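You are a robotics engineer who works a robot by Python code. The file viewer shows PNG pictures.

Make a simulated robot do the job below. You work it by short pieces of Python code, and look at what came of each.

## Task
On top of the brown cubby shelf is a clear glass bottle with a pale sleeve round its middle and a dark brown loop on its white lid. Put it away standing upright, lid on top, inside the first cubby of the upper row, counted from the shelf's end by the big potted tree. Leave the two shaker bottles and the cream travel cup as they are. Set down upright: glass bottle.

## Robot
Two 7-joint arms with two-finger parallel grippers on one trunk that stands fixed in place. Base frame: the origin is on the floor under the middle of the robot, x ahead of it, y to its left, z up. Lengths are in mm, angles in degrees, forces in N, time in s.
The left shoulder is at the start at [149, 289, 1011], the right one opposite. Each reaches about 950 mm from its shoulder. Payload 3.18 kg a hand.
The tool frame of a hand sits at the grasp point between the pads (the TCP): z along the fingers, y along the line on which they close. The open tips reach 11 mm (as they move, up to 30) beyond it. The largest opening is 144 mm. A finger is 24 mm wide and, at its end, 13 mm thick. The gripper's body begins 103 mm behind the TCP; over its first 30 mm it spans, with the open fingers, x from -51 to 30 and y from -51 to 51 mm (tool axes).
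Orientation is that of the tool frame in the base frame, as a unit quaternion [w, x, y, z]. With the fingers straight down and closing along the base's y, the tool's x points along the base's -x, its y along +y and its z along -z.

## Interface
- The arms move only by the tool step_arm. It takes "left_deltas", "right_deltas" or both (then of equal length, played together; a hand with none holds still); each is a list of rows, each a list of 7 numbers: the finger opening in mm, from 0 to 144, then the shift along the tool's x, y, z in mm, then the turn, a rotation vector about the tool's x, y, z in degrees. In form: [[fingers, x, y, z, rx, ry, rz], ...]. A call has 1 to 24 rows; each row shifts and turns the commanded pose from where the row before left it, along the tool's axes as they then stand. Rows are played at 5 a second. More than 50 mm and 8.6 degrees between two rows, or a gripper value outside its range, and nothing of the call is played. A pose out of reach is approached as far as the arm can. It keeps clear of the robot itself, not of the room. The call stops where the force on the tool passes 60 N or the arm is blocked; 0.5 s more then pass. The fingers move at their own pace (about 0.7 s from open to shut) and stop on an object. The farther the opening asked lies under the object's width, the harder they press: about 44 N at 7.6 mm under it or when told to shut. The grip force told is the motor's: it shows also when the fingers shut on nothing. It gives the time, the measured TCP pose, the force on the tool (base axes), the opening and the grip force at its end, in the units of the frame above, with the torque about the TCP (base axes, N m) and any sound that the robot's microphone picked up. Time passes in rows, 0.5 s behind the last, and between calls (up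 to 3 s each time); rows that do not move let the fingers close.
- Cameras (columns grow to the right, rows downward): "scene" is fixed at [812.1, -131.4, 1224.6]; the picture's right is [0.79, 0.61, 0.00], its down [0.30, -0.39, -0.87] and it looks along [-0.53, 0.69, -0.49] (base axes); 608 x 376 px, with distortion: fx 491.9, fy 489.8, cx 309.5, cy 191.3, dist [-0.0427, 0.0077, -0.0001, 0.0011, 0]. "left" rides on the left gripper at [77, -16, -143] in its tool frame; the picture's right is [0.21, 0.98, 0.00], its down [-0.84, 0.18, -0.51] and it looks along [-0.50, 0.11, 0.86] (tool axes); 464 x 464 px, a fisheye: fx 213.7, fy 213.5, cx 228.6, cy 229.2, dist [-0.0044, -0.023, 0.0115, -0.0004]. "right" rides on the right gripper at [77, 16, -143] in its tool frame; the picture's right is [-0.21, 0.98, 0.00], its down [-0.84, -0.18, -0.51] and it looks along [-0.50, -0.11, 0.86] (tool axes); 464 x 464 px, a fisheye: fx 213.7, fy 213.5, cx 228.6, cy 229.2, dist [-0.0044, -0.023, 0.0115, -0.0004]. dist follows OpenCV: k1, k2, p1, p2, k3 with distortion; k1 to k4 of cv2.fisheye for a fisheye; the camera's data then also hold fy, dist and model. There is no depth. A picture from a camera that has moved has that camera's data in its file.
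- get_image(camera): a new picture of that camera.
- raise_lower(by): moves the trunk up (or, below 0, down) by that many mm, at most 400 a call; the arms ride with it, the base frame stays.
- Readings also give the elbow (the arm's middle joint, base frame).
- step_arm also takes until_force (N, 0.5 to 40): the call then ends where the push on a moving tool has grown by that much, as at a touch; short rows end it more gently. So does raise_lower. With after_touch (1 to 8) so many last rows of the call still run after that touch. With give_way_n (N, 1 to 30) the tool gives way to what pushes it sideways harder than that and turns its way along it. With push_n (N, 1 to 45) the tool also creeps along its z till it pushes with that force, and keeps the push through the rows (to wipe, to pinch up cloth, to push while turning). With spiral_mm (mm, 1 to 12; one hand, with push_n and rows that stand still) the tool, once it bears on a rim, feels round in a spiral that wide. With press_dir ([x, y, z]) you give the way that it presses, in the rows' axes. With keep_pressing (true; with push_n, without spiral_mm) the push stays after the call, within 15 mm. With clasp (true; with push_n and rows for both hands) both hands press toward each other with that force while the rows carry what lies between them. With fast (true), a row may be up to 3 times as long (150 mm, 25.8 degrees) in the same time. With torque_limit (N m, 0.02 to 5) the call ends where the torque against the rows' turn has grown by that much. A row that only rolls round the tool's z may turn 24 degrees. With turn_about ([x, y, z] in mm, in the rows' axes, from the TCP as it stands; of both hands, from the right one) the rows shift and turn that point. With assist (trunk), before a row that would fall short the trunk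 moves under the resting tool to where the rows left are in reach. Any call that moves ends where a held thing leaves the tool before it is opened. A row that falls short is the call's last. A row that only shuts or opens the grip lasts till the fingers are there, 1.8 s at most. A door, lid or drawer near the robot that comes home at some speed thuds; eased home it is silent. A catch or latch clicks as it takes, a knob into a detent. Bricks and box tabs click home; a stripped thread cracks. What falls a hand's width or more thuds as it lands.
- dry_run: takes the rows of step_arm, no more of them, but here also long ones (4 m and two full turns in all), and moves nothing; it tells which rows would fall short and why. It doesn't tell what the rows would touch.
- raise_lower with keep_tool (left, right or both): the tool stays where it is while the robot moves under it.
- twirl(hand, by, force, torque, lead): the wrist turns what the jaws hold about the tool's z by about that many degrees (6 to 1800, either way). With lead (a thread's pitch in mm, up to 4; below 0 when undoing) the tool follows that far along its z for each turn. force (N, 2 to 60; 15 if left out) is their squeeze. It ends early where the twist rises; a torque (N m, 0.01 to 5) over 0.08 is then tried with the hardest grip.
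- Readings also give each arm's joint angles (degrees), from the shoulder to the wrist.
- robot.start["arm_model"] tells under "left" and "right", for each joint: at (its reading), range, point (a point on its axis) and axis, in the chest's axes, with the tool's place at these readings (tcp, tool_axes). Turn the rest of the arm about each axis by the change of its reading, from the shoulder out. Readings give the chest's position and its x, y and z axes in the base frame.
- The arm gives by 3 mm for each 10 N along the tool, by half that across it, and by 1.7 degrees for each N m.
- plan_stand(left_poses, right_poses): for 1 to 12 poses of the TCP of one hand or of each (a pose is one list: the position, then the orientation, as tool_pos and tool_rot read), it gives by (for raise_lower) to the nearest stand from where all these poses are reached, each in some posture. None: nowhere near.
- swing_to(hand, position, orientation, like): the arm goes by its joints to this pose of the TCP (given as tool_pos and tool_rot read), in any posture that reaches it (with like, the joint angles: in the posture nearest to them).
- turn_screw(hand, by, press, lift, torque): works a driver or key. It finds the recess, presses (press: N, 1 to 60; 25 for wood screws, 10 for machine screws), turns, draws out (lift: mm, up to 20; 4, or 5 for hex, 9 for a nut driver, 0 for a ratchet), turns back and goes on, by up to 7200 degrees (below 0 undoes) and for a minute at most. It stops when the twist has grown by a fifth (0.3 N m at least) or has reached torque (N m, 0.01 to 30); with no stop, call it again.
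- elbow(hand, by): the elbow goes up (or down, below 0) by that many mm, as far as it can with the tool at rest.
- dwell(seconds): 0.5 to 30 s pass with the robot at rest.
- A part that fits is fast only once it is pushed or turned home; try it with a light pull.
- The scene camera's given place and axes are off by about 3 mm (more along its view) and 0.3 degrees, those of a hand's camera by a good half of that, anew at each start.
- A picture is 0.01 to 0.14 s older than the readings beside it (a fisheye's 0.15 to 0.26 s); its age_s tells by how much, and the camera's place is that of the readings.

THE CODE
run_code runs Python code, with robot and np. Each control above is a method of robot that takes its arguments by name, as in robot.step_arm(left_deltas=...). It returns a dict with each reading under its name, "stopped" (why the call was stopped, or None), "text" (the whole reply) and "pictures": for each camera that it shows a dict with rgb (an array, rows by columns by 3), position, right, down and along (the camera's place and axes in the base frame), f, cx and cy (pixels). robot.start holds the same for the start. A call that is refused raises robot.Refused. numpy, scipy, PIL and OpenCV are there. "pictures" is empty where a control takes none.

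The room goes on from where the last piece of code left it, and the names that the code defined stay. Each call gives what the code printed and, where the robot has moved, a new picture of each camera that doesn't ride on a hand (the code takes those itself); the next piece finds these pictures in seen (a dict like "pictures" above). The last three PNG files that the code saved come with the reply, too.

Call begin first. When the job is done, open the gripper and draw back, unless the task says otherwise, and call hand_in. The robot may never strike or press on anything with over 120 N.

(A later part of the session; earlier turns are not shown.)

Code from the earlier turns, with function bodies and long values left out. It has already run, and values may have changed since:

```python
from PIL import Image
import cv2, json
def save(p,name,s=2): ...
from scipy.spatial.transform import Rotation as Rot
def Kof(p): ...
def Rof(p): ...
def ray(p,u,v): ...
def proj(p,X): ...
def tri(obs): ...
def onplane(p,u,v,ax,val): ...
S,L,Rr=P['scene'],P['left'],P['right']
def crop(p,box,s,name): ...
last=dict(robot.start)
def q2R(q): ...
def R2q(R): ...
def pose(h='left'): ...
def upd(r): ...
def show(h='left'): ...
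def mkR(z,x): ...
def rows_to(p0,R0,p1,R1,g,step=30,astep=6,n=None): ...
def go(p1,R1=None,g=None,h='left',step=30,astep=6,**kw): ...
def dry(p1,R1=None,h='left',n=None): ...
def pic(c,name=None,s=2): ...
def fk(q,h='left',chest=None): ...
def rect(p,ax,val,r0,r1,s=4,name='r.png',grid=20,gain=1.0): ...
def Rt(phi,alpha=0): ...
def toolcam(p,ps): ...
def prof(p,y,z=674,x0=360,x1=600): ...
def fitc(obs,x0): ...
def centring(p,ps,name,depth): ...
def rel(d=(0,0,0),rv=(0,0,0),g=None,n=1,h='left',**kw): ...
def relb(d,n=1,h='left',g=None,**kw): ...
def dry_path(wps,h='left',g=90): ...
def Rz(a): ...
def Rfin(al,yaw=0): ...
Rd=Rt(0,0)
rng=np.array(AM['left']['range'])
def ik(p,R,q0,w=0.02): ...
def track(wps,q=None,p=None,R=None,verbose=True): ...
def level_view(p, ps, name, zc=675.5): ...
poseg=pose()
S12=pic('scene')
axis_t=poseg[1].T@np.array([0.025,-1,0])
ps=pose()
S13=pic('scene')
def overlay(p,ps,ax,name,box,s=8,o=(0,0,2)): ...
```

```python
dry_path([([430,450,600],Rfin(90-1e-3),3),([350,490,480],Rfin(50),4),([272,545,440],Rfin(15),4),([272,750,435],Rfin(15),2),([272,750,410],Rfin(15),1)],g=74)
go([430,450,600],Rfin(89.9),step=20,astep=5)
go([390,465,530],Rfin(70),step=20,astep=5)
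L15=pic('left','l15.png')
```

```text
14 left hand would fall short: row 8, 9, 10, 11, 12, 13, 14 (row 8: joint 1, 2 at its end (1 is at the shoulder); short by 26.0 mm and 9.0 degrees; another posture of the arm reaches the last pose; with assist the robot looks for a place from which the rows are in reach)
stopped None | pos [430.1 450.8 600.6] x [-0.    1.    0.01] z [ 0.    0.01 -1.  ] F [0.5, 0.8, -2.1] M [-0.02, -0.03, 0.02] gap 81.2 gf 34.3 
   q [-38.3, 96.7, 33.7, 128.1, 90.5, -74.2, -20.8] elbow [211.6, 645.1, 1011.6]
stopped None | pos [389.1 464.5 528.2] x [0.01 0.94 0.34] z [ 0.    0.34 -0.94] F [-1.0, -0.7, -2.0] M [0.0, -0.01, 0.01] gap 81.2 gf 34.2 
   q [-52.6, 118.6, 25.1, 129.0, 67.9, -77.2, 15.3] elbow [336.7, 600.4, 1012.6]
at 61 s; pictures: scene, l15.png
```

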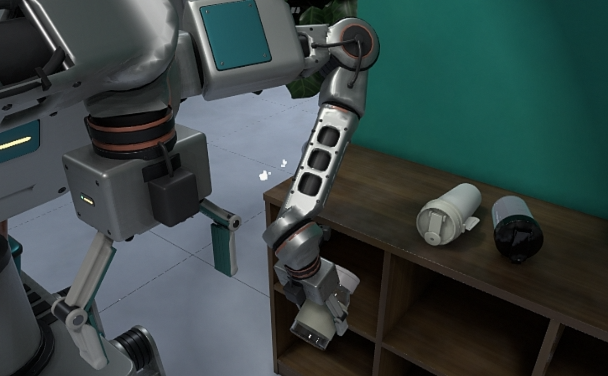

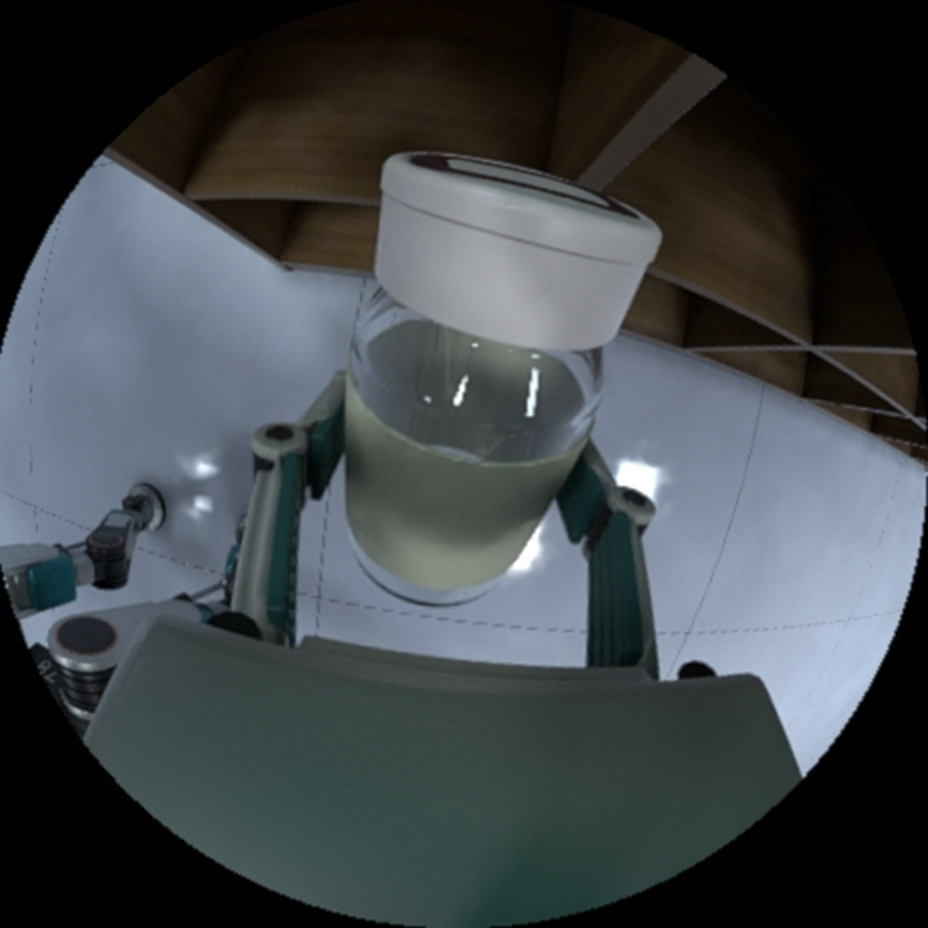

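```python
def jac(q):
    p0,R0,_=fk(q);J=[]
    for i in range(7):
        d=np.zeros(7);d[i]=0.01;p,R,_=fk(q+d)
        J.append(np.concatenate([p-p0,200*Rot.from_matrix(R@R0.T).as_rotvec()])/0.01)
    return np.array(J).T
def selfm(q,p,R,sgn,n=60,st=4,every=4):
    v0=None
    for i in range(n):
        v=np.linalg.svd(jac(q))[2][-1]
        if v0 is None: v=v*np.sign(v[1])*sgn
        elif v@v0<0: v=-v
        v0=v; qn=q+st*v
        if np.any(qn<rng[:,0]+2) or np.any(qn>rng[:,1]-2): print('limit',qn.round(0));break
        q,e=ik(p,R,qn)
        if i%every==0: print(q.round(0),fk(q)[2][3].round(0))
    return q
qc=np.array(last['left_joint angles']); pc,Rc=pose()
print('here'); selfm(qc,pc,Rc,-1)
qb=track([([430,450,600],Rfin(89.9),1)])
print('back'); selfm(qb,np.array([430,450,600.]),Rfin(89.9),-1);
```

```text
here
[-55. 117.  28. 129.  68. -79.  15.] [ 328.  606. 1007.]
[-63. 112.  38. 129.  69. -85.  12.] [301. 619. 986.]
limit [-65. 111.  41. 129.  70. -86.  11.]
[430. 450. 600.] [-33.  97.  28. 128.  91. -73. -21.] err 0.0 elbow [ 214.  648. 1018.] wrist [430. 450. 851.]
back
[-35.  97.  31. 128.  91. -74. -21.] [ 212.  648. 1015.]
[-46.  95.  42. 128.  91. -76. -21.] [ 206.  649. 1006.]
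[-57.  94.  54. 128.  91. -78. -21.] [202. 649. 999.]
limit [-65.  94.  63. 128.  92. -78. -21.]
at 61 s; pictures: none, as the robot has not moved
```

```python
wb=[([430,450,600],Rfin(89.9),3),([430,455,760],Rfin(89.9),3),([390,540,760],Rfin(89.9),3)]
qq=track(wb); r=dry_path(wb,g=74)
selfm(qq,np.array([390,540,760.]),Rfin(89.9),-1)
if 'every row' in r['text']:
    for p1,R1,n in wb: go(p1,R1,step=20,astep=5)
```

```text
[430. 450. 600.] [-33.  97.  28. 128.  91. -73. -21.] err 0.0 elbow [ 214.  648. 1018.] wrist [430. 450. 851.]
[430. 455. 760.] [ -18.   85.   48.  135.  126. -114.  -11.] err 0.0 elbow [158. 653. 993.] wrist [ 430.  455. 1011.]
[390. 540. 760.] [ -21.   69.   59.  131.  132. -132.  -19.] err 0.0 elbow [ 77. 637. 931.] wrist [ 390.  540. 1011.]
9 every row is in reach
[ -18.   68.   57.  131.  133. -134.  -18.] [ 78. 636. 925.]
[  -9.   65.   51.  131.  137. -142.  -12.] [ 84. 629. 900.]
[  -2.   63.   47.  131.  143. -152.   -5.] [ 91. 622. 877.]
limit [   2.   61.   45.  131.  151. -162.    3.]
stopped None | pos [434.  451.  601.2] x [0. 1. 0.] z [-0.01  0.   -1.  ] F [0.2, -0.1, -2.6] M [-0.03, -0.01, 0.0] gap 81.2 gf 35.1 
   q [-28.4, 99.2, 23.1, 127.7, 91.4, -71.2, -21.5] elbow [221.9, 647.5, 1026.4]
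stopped None | pos [426.  453.5 760.3] x [0. 1. 0.] z [ 0.  0. -1.] F [0.2, 0.6, -3.0] M [-0.03, -0.02, 0.02] gap 81.2 gf 34.4 
   q [-8.2, 84.0, 38.0, 135.4, 126.3, -116.0, -9.6] elbow [153.8, 653.9, 985.3]
stopped None | pos [390.8 540.2 759.7] x [-0.  1. -0.] z [ 0. -0. -1.] F [0.7, 0.4, -3.0] M [-0.09, -0.01, -0.01] gap 81.2 gf 34.4 
   q [-15.4, 67.5, 54.3, 130.7, 133.5, -135.5, -16.7] elbow [77.0, 633.9, 918.1]
at 66 s; pictures: scene
```

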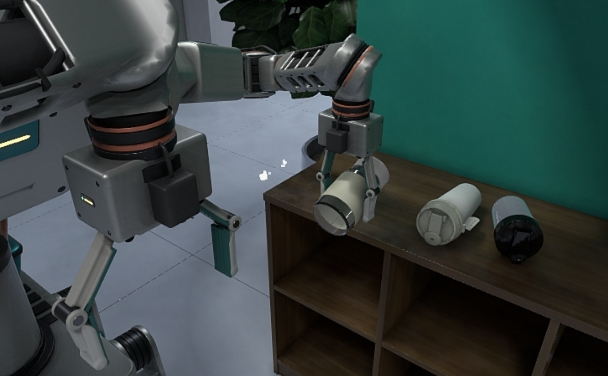

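```python
wE=[([350,480,730],Rfin(89.9),3),([330,460,600],Rfin(89.9),4),([320,475,520],Rfin(70),3),([300,500,470],Rfin(45),4),([272,540,440],Rfin(15),5),([272,750,435],Rfin(15),3),([272,750,410],Rfin(15),1)]
track(wE); r=dry_path(wE,g=74)
```

```text
[350. 480. 730.] [ -18.   63.   50.  142.  129. -133.  -10.] err 4.0 elbow [ 58. 623. 901.] wrist [355. 484. 981.]
[330. 460. 600.] [ -10.   43.   25.  140.   96. -129.  -25.] err 4.7 elbow [  8. 545. 796.] wrist [330. 460. 851.]
[320. 475. 520.] [  -7.   37.    3.  135.   57. -127.  -25.] err 0.0 elbow [  3. 506. 760.] wrist [320. 389. 756.]
[300. 500. 470.] [  -3.   33.  -17.  121.   26. -130.  -14.] err 0.0 elbow [ 14. 479. 734.] wrist [300. 323. 647.]
[272. 540. 440.] [   4.   26.  -28.   93.    2. -137.    1.] err 0.0 elbow [ 33. 434. 700.] wrist [272. 298. 505.]
[272. 750. 435.] [   6.   48.  -29.   81.    8. -109.   -3.] err 0.0 elbow [ 74. 549. 770.] wrist [272. 508. 500.]
[272. 750. 410.] [   9.   46.  -32.   74.    5. -105.   -3.] err 0.0 elbow [ 85. 536. 754.] wrist [272. 508. 475.]
23 every row is in reach
at 66 s; pictures: scene
```

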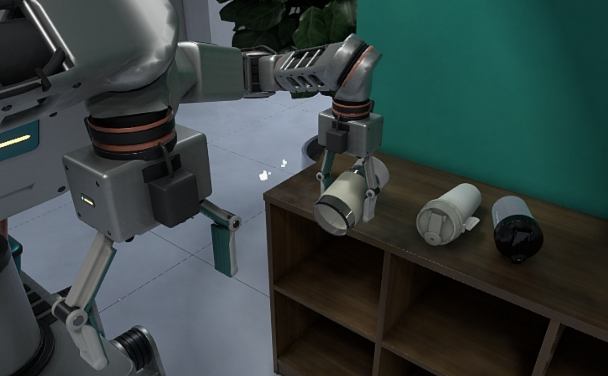

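```python
for p1,R1,n in wE[:3]:
    r=go(p1,R1,step=20,astep=5)
    if r['stopped']: break
dry_path(wE[3:],g=74)
L16=pic('left','l16.png')
```

```text
stopped None | pos [351.6 479.4 729.3] x [-0.    1.    0.01] z [ 0.    0.01 -1.  ] F [0.4, -0.2, -3.3] M [-0.02, 0.02, 0.0] gap 81.2 gf 34.5 
   q [-18.7, 63.2, 50.4, 143.3, 126.9, -131.8, -10.2] elbow [58.0, 623.0, 904.4]
stopped None | pos [328.1 463.2 599.9] x [-0.    1.    0.01] z [ 0.    0.01 -1.  ] F [0.1, 0.8, -2.9] M [-0.02, 0.01, -0.03] gap 81.2 gf 34.3 
   q [-10.7, 42.6, 25.7, 140.0, 96.0, -128.9, -25.0] elbow [6.5, 548.8, 795.4]
stopped None | pos [322.5 473.5 520.1] x [0.   0.94 0.34] z [-0.    0.34 -0.94] F [-0.8, -1.0, -2.6] M [-0.03, -0.04, 0.01] gap 81.2 gf 34.2 
   q [-6.4, 34.7, 3.6, 134.8, 57.2, -128.1, -25.8] elbow [5.7, 497.2, 752.4]
13 every row is in reach
at 71 s; pictures: scene, l16.png
```

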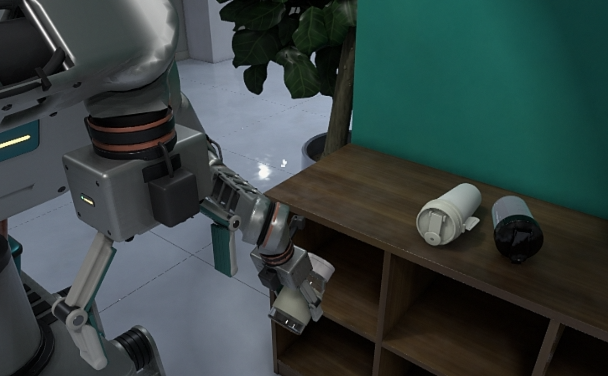

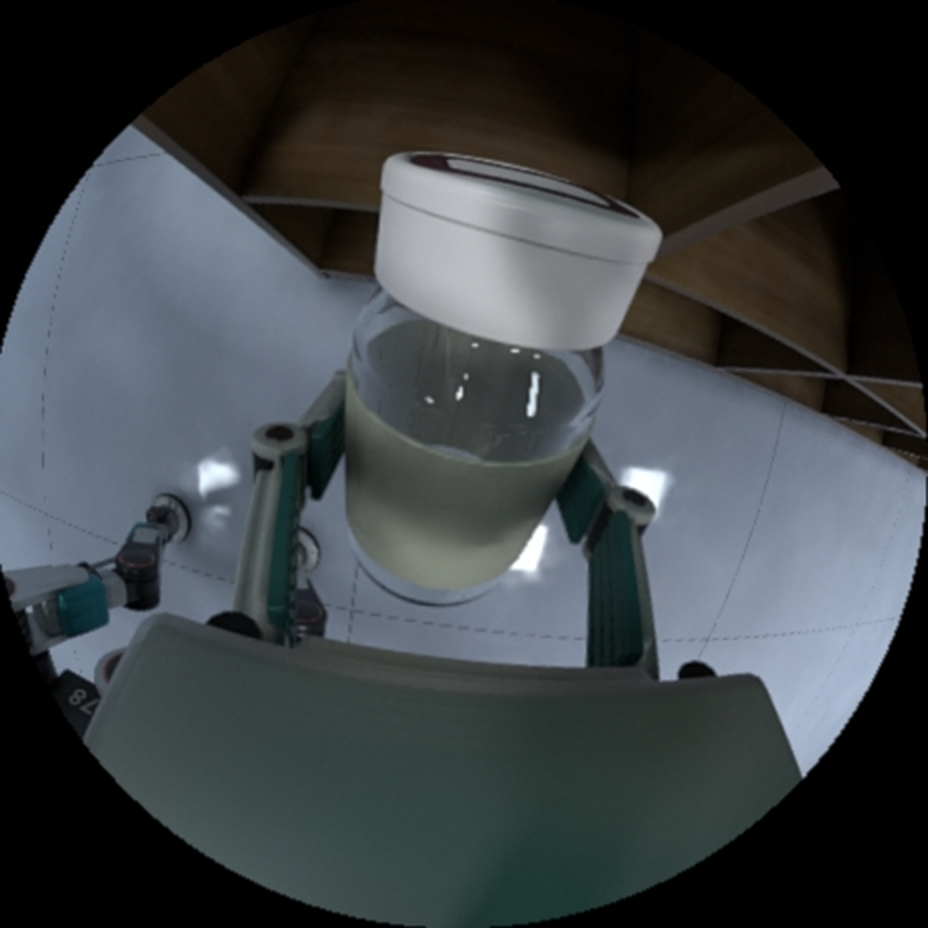

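```python
for p1,R1,n in wE[3:5]:
    r=go(p1,R1,step=20,astep=4)
    if r['stopped']: break
upd(robot.dwell(seconds=0.5)); ps=pose()
print('bottle axis',ps[1]@axis_t)
L17=pic('left','l17.png'); S17=pic('scene')
rect(L17,1,623,(60,500),(280,680),2,'r17.png',grid=20,gain=1.8)
overlay(S17,ps,axis_t,'o17.png',(220,220,380,376),s=6)
```

```text
stopped None | pos [299.4 500.  470.6] x [-0.    0.71  0.71] z [-0.    0.71 -0.71] F [0.0, 0.0, -3.0] M [-0.03, -0.02, 0.02] gap 81.2 gf 34.2 
   q [-3.0, 31.7, -16.4, 121.2, 24.2, -129.9, -15.3] elbow [12.3, 471.0, 731.5]
stopped None | pos [271.6 538.6 438.8] x [0.   0.26 0.97] z [ 0.    0.97 -0.26] F [-0.5, 0.8, -3.0] M [0.0, -0.01, 0.01] gap 81.2 gf 34.5 
   q [2.9, 24.9, -26.4, 93.9, -0.3, -135.4, -1.4] elbow [29.4, 429.4, 695.5]
bottle axis [-0.  0.  1.]
at 75 s; pictures: scene, l17.png, r17.png, o17.png
```

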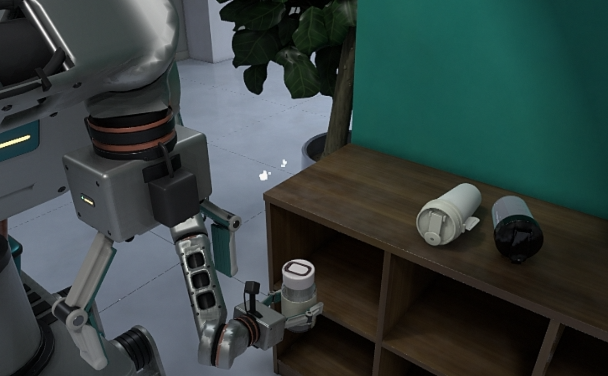

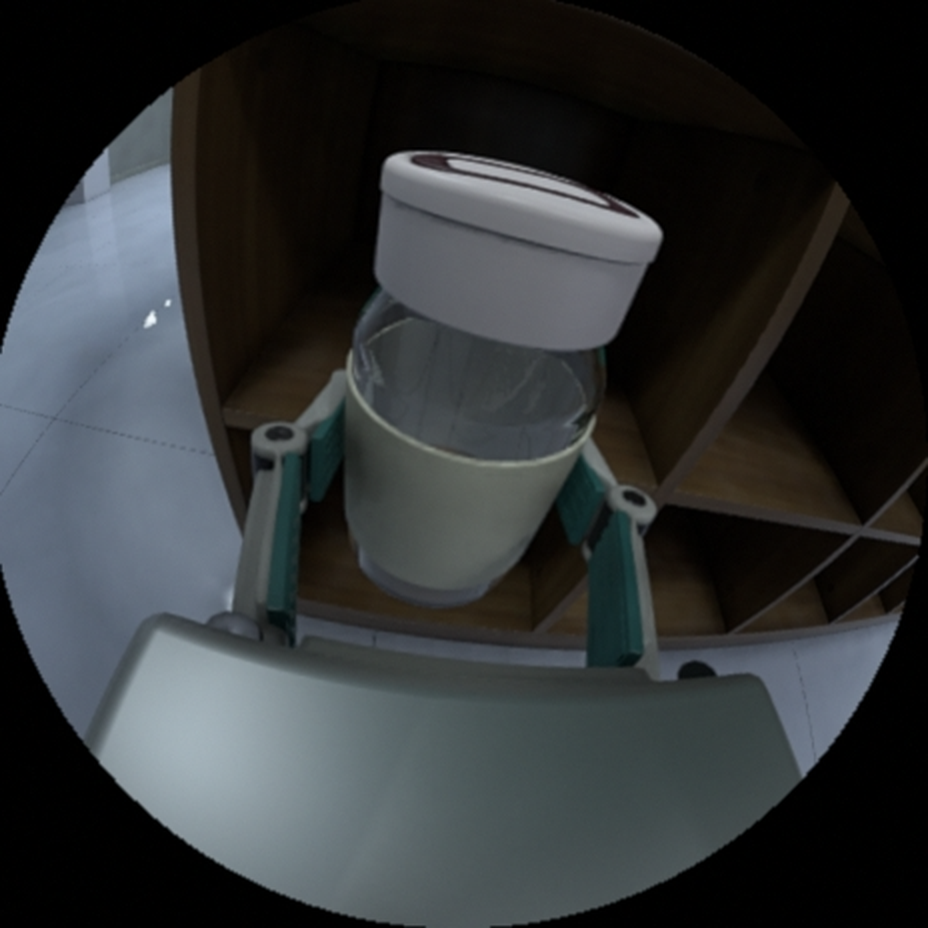

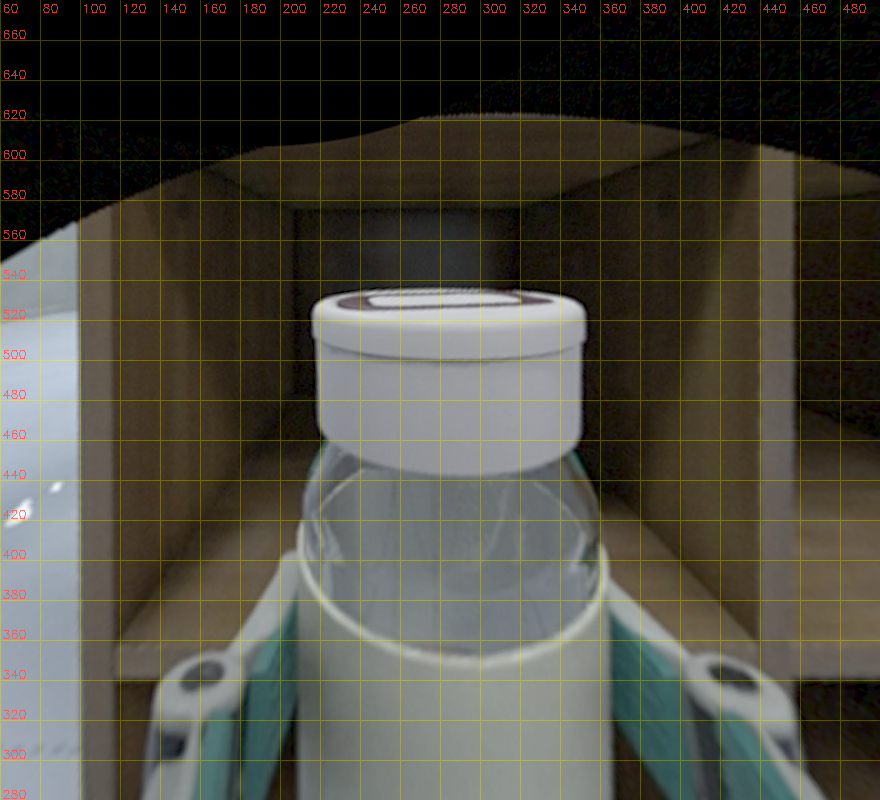

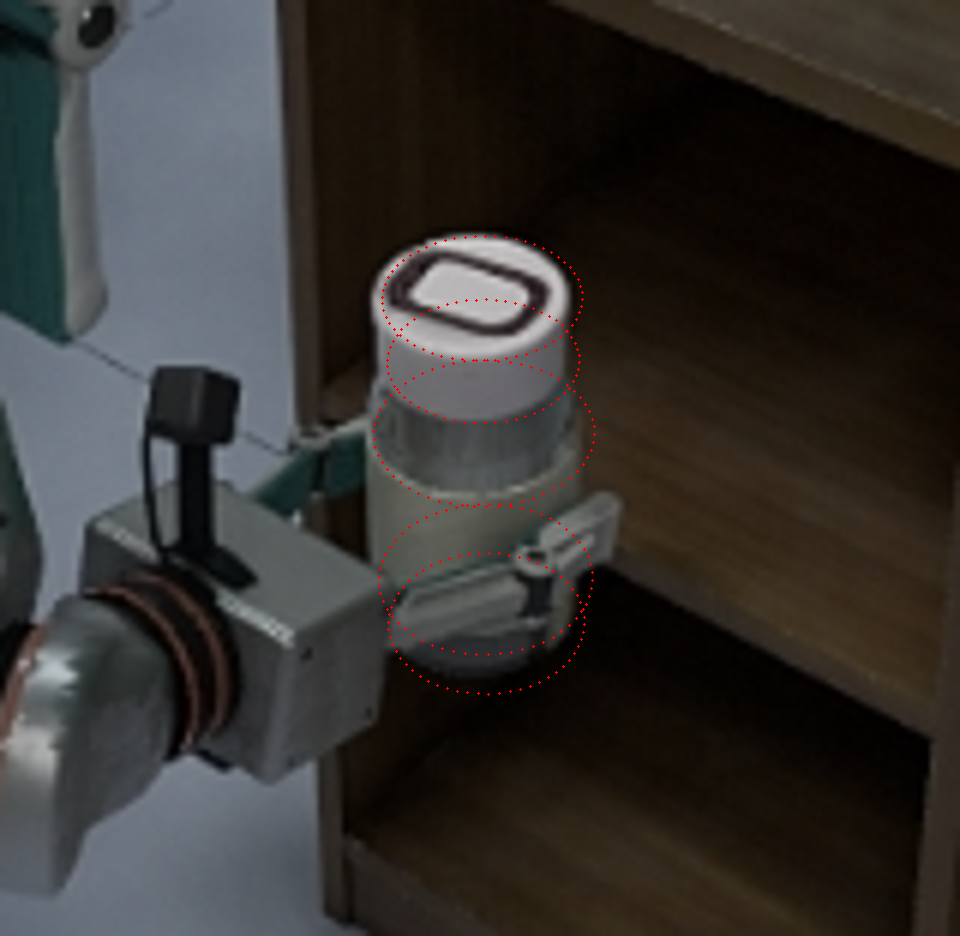

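```python
go([277,560,448],Rfin(15),step=10)
r=go([277,660,448],Rfin(15),step=10,until_force=6)
if not r['stopped']:
    r=go([277,750,445],Rfin(15),step=10,until_force=6)
upd(robot.dwell(seconds=0.5)); ps=pose()
print('bottle axis',ps[1]@axis_t)
L18=pic('left','l18.png'); S18=pic('scene'); crop(S18,(200,170,400,376),5,'s18.png')
```

```text
stopped None | pos [277.3 560.2 449.4] x [-0.    0.26  0.97] z [ 0.    0.97 -0.26] F [0.1, -0.2, -2.9] M [-0.01, 0.01, -0.04] gap 81.2 gf 34.0 
   q [2.3, 27.4, -24.9, 95.5, 0.5, -134.2, -2.7] elbow [28.0, 445.1, 703.7]
stopped None | pos [275.7 660.8 448.1] x [-0.    0.26  0.97] z [ 0.    0.97 -0.26] F [-0.9, 0.2, -2.7] M [-0.07, 0.01, -0.05] gap 81.2 gf 34.4 
   q [1.8, 39.0, -23.3, 91.5, 4.7, -122.5, -4.4] elbow [42.1, 509.0, 742.5]
stopped None | pos [276.7 750.5 444.4] x [0.   0.25 0.97] z [ 0.    0.97 -0.25] F [0.2, -0.1, -2.4] M [0.02, 0.02, -0.01] gap 81.2 gf 33.9 
   q [4.2, 47.3, -25.3, 82.3, 6.1, -109.3, -6.0] elbow [67.2, 548.5, 768.9]
bottle axis [-0.   -0.01  1.  ]
at 86 s; pictures: scene, l18.png, s18.png
```

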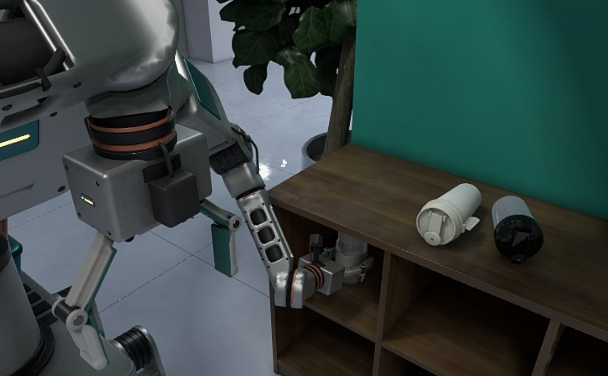

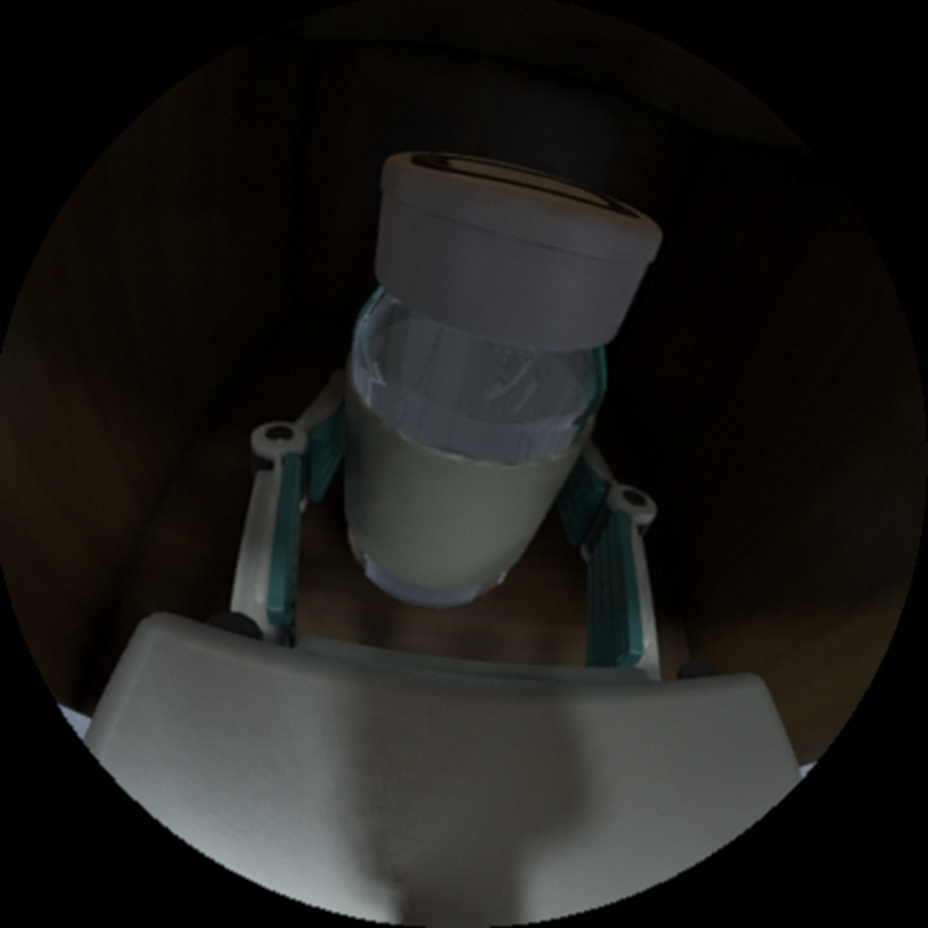

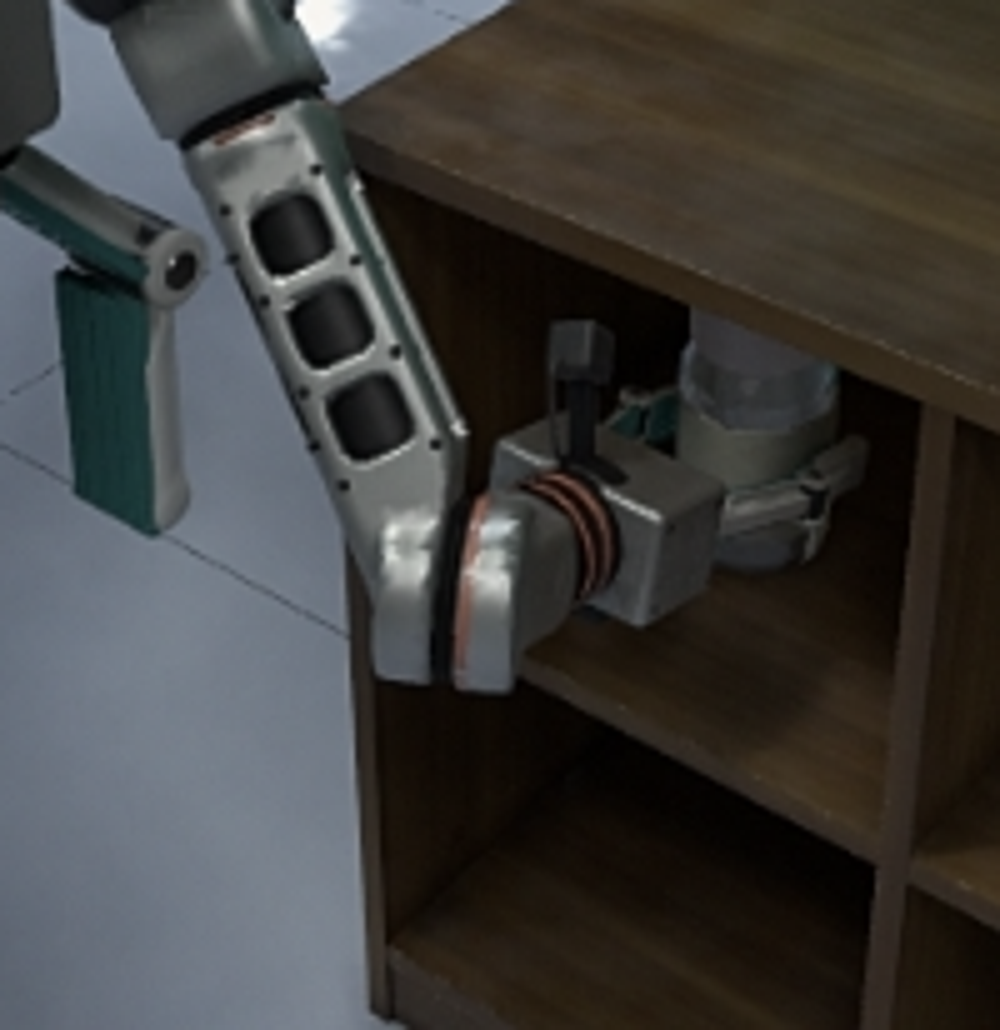

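```python
relb((0,0,-12),n=4,until_force=3.5)
r=relb((0,0,-18),n=18,until_force=3.5)
upd(robot.dwell(seconds=1)); show()
print('bottle axis',pose()[1]@axis_t)
L19=pic('left','l19.png')
```

```text
stopped None | pos [277.4 751.7 432.7] x [0.   0.25 0.97] z [-0.    0.97 -0.25] F [-0.1, -0.2, -3.3] M [-0.04, 0.01, 0.03] gap 81.2 gf 34.5 
   q [5.8, 46.2, -26.5, 79.5, 4.9, -107.9, -5.9] elbow [73.0, 541.1, 761.2]
stopped stopped in row 17 (left hand): the force on the tool changed by as much as was asked; the commanded pose now lies on the row's line, as far along as the tool got | pos [278.6 751.1 418.4] x [0.   0.25 0.97] z [ 0.    0.97 -0.25] F [0.1, -0.1, 0.5] M [-0.04, 0.09, -0.02] gap 81.2 gf 34.5 
   q [7.9, 44.8, -28.3, 75.5, 3.3, -105.4, -5.9] elbow [81.4, 535.9, 754.3]
stopped None | pos [278.6 751.1 418.3] x [0.01 0.25 0.97] z [ 0.    0.97 -0.25] F [-0.3, 0.3, -0.5] M [-0.03, 0.05, 0.0] gap 81.2 gf 34.2 
   q [7.9, 44.8, -28.3, 75.5, 3.3, -105.5, -5.9] elbow [81.4, 535.9, 754.3]
bottle axis [ 0.   -0.01  1.  ]
at 92 s; pictures: scene, l19.png
```

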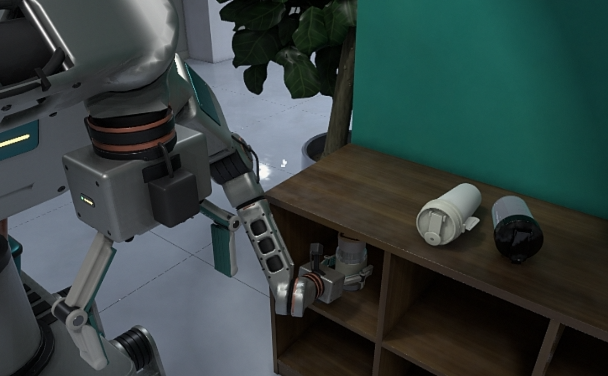

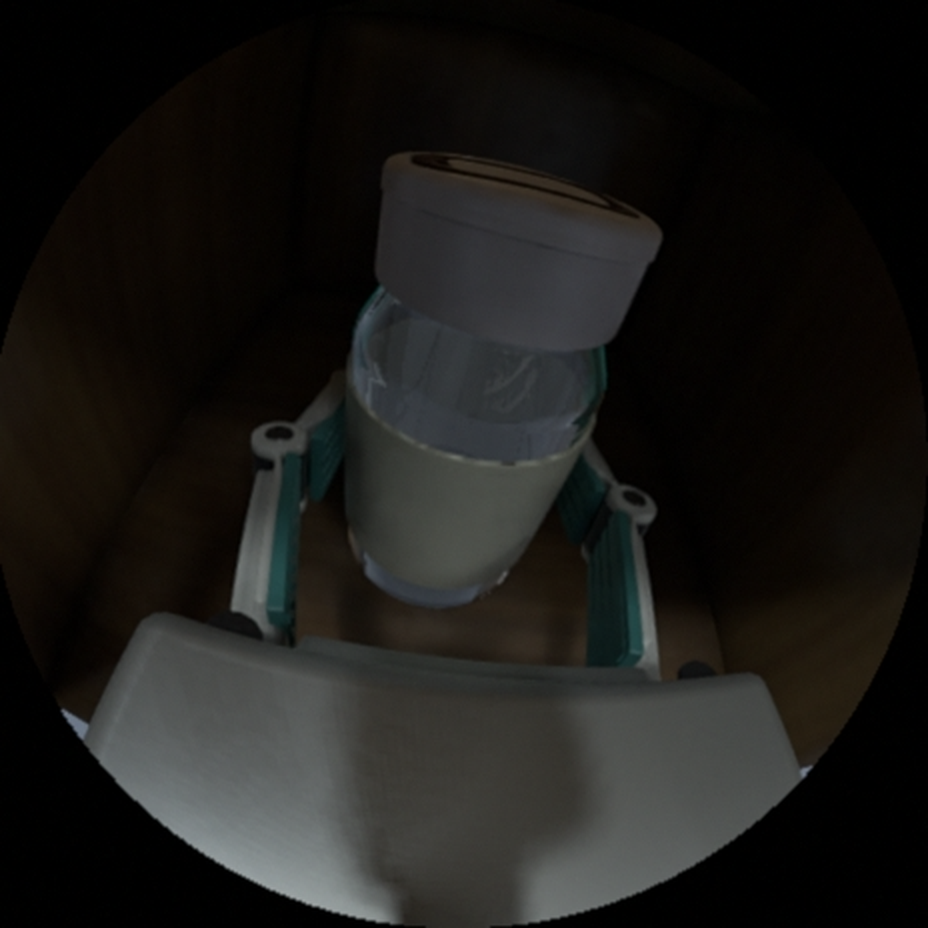

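```python
rel(g=88,n=3)
rel(g=120,n=4)
upd(robot.dwell(seconds=1)); show()
def bright(p,name,s=2,gm=1.8,box=None):
    im=Image.fromarray(np.clip(255*(p['rgb']/255.)**(1/gm),0,255).astype(np.uint8))
    if box: im=im.crop(box)
    im.resize((im.width*s,im.height*s),Image.LANCZOS).save(name)
L20=pic('left'); bright(L20,'l20.png')
```

```text
stopped None | pos [278.6 751.  418.3] x [0.   0.25 0.97] z [-0.01  0.97 -0.25] F [0.1, -0.1, 0.3] M [0.0, 0.05, -0.01] gap 88.2 gf 0.0 
   q [8.1, 44.6, -28.0, 75.3, 3.6, -105.7, -6.0] elbow [79.9, 532.8, 752.2]
stopped None | pos [278.5 751.  418.3] x [0.01 0.25 0.97] z [ 0.    0.97 -0.25] F [-0.3, 0.0, -0.4] M [-0.01, -0.04, 0.03] gap 119.5 gf 0.3 
   q [7.9, 44.8, -28.3, 75.5, 3.3, -105.4, -5.9] elbow [79.2, 535.6, 753.5]
stopped None | pos [278.6 751.  418.3] x [0.01 0.25 0.97] z [ 0.    0.97 -0.25] F [-0.8, 0.0, -0.7] M [0.02, 0.0, 0.0] gap 119.5 gf 0.0 
   q [7.9, 44.8, -28.3, 75.5, 3.3, -105.4, -5.9] elbow [79.2, 535.6, 753.5]
at 95 s; pictures: scene, l20.png
```

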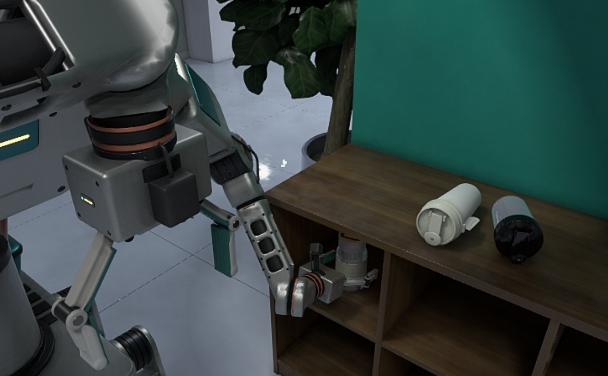

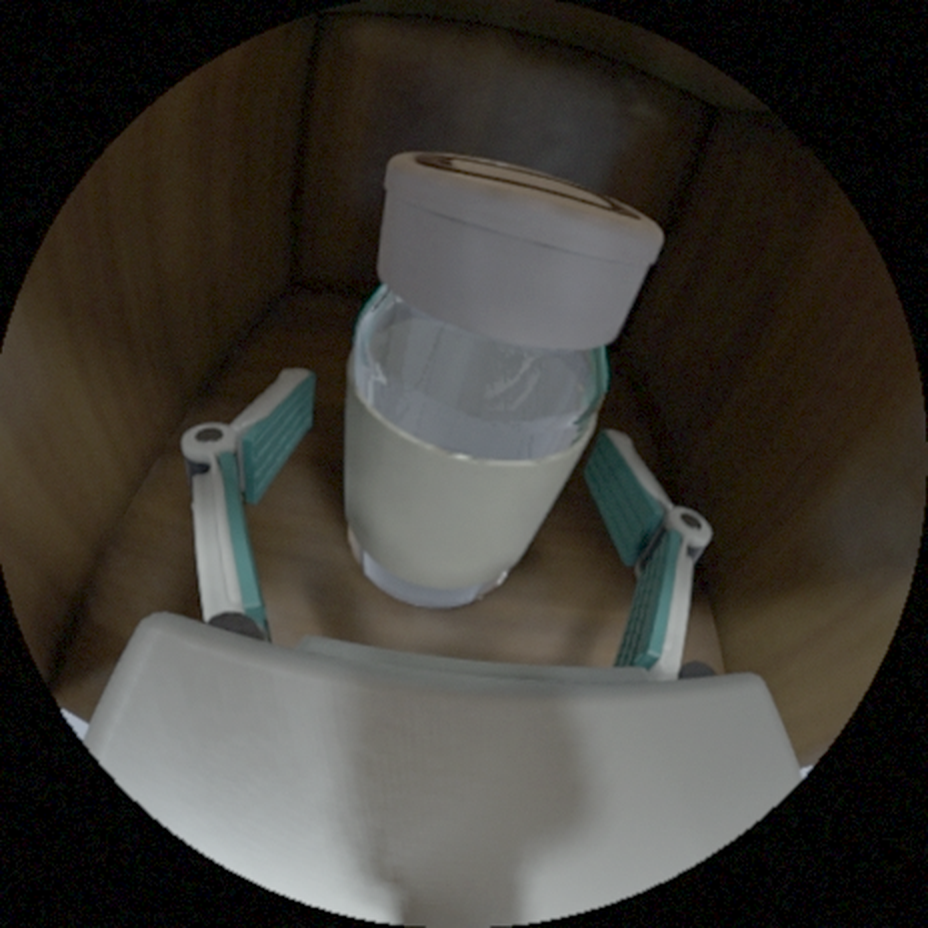

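```python
r=go([278,660,436],step=12,until_force=5)
if not r['stopped']:
    go([275,530,450],step=20)
    rel(g=144,n=2)
upd(robot.dwell(seconds=2)); show()
L21=pic('left'); bright(L21,'l21.png')
S21=pic('scene')
a=Image.fromarray(S['rgb']).crop((240,130,580,376)); b=Image.fromarray(S21['rgb']).crop((240,130,580,376))
w=Image.new('RGB',(680,246)); w.paste(a,(0,0)); w.paste(b,(340,0))
Image.fromarray(np.clip(255*(np.array(w)/255.)**(1/1.4),0,255).astype(np.uint8)).resize((1700,615),Image.LANCZOS).save('cmp.png')
d=np.abs(S21['rgb'].astype(int)-S['rgb'].astype(int)).sum(2)
Image.fromarray(np.clip(d*2,0,255).astype(np.uint8)).resize((1216,752)).save('diff.png')
```

```text
stopped None | pos [277.7 660.5 434.8] x [0.01 0.25 0.97] z [ 0.    0.97 -0.25] F [-0.5, -0.5, -0.2] M [0.01, 0.03, 0.01] gap 119.2 gf 0.1 
   q [3.3, 37.2, -23.8, 87.9, 2.3, -120.3, -5.4] elbow [48.7, 496.3, 735.3]
stopped None | pos [277.6 539.8 448.8] x [0.01 0.25 0.97] z [ 0.    0.97 -0.25] F [-0.2, 0.2, 0.0] M [0.01, 0.0, 0.01] gap 119.5 gf 0.3 
   q [2.6, 24.3, -25.0, 95.1, -1.6, -135.8, -3.4] elbow [29.5, 426.7, 694.9]
stopped None | pos [277.6 539.7 448.7] x [0.01 0.25 0.97] z [ 0.    0.97 -0.25] F [-0.1, -0.5, 1.0] M [-0.01, 0.01, -0.04] gap 144.1 gf 0.1 
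   q [2.6, 24.3, -25.1, 95.1, -1.6, -135.8, -3.3] elbow [29.5, 426.7, 694.9]
stopped None | pos [277.6 539.8 448.8] x [0.01 0.25 0.97] z [ 0.    0.97 -0.25] F [0.5, -0.1, -1.3] M [0.03, -0.03, 0.0] gap 144.1 gf 0.1 
   q [2.6, 24.3, -25.1, 95.1, -1.6, -135.8, -3.3] elbow [29.5, 426.7, 694.9]
at 104 s; pictures: scene, l21.png, cmp.png, diff.png
```

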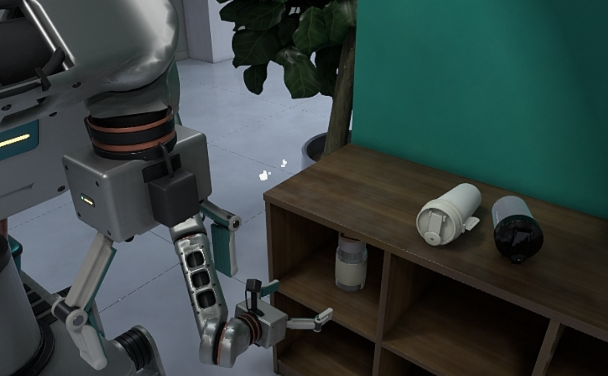

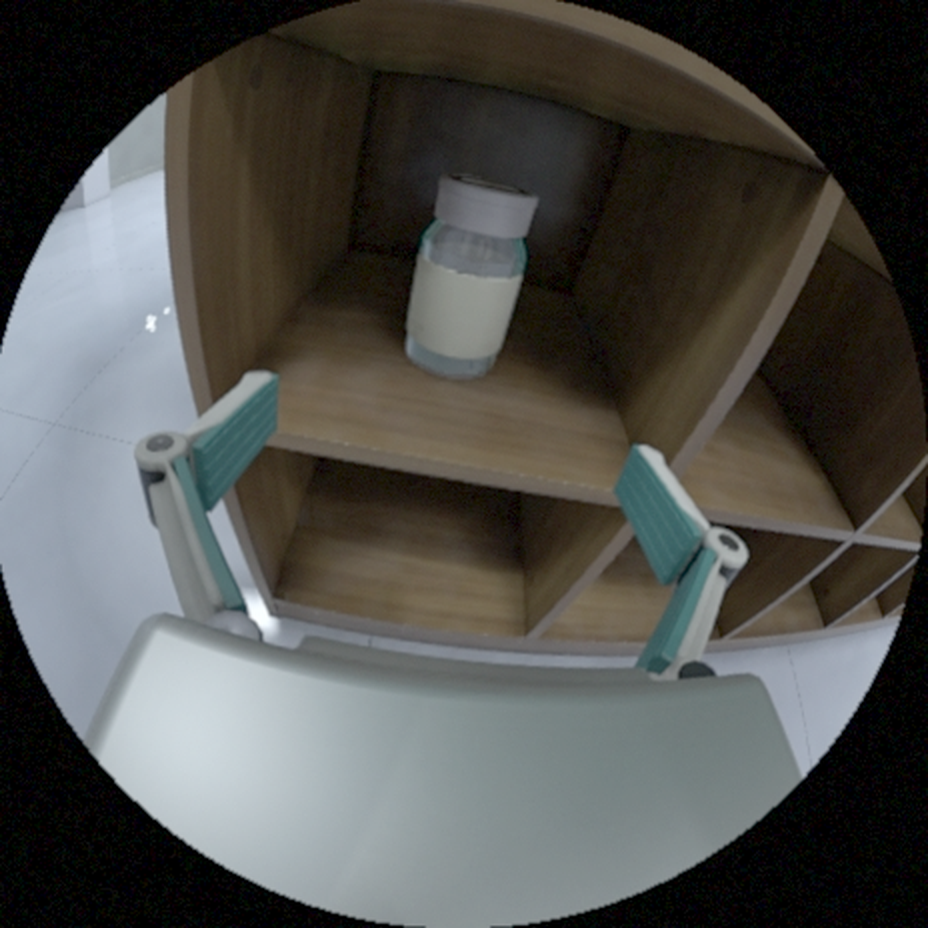

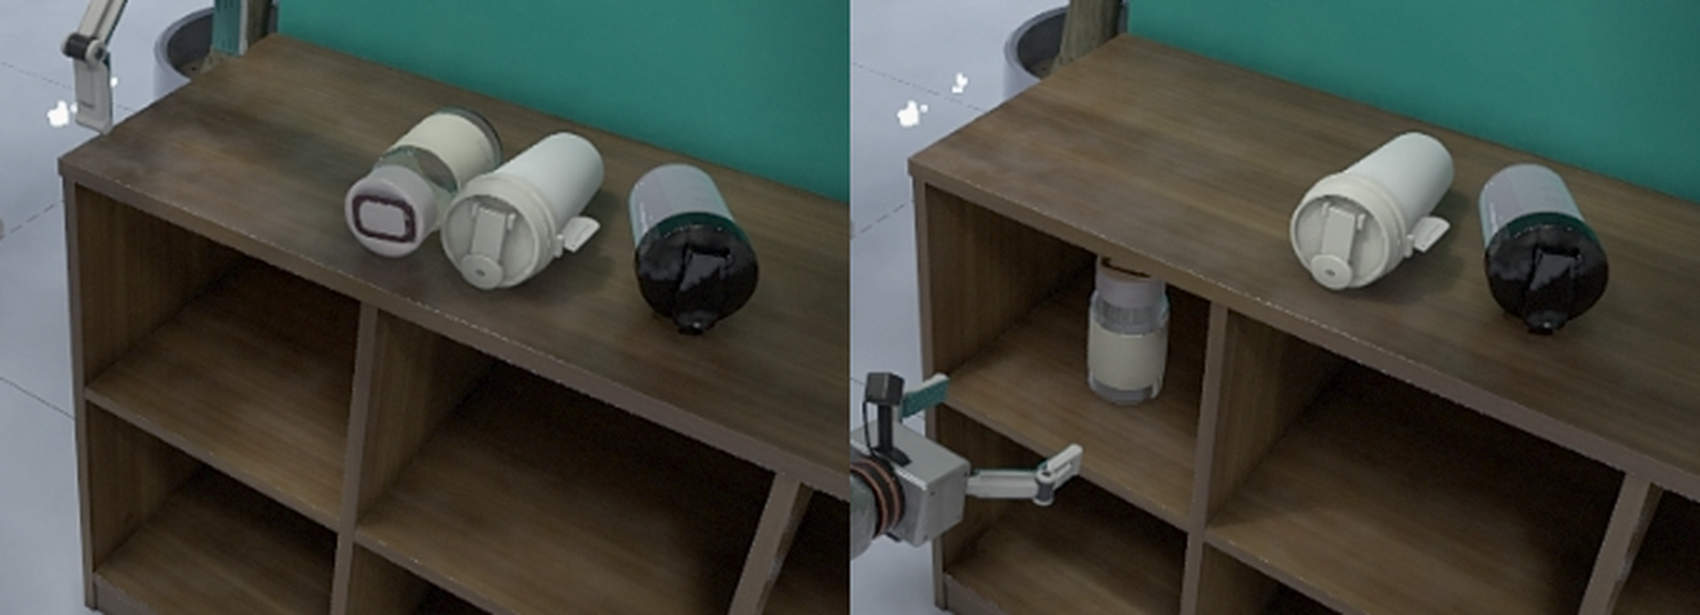

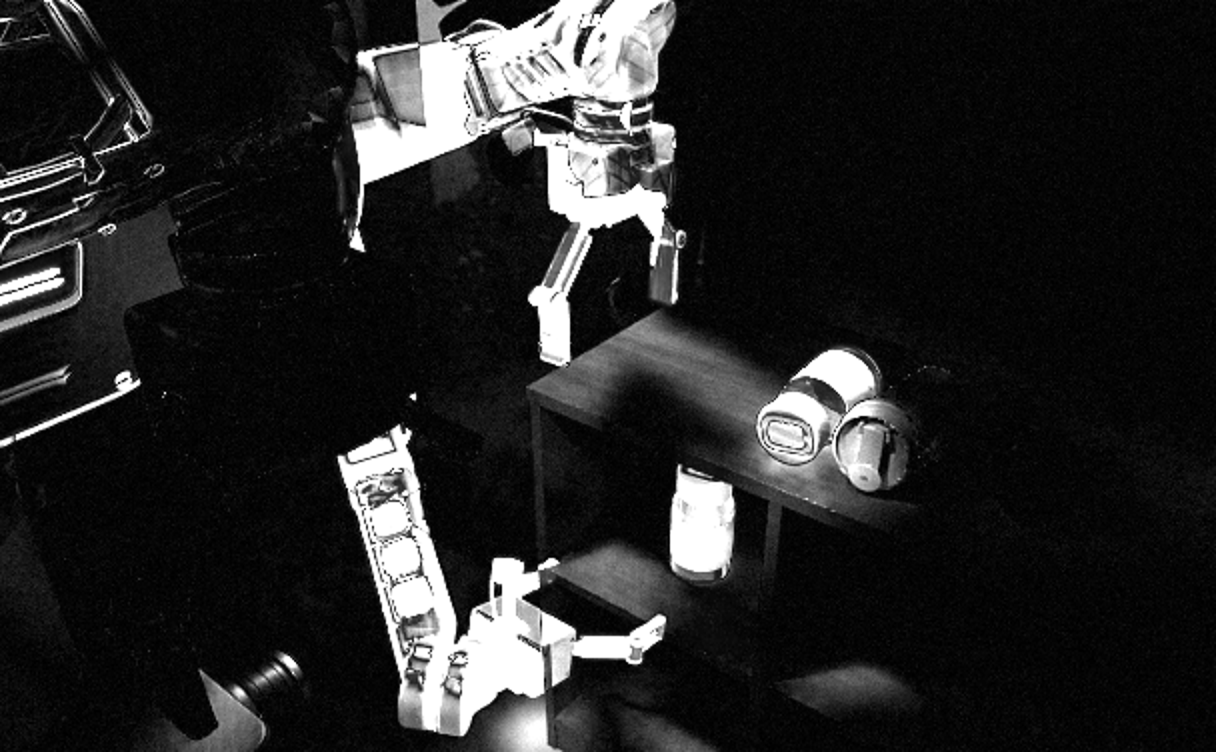

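Request:
hand_in()

```text
Handed in.
```

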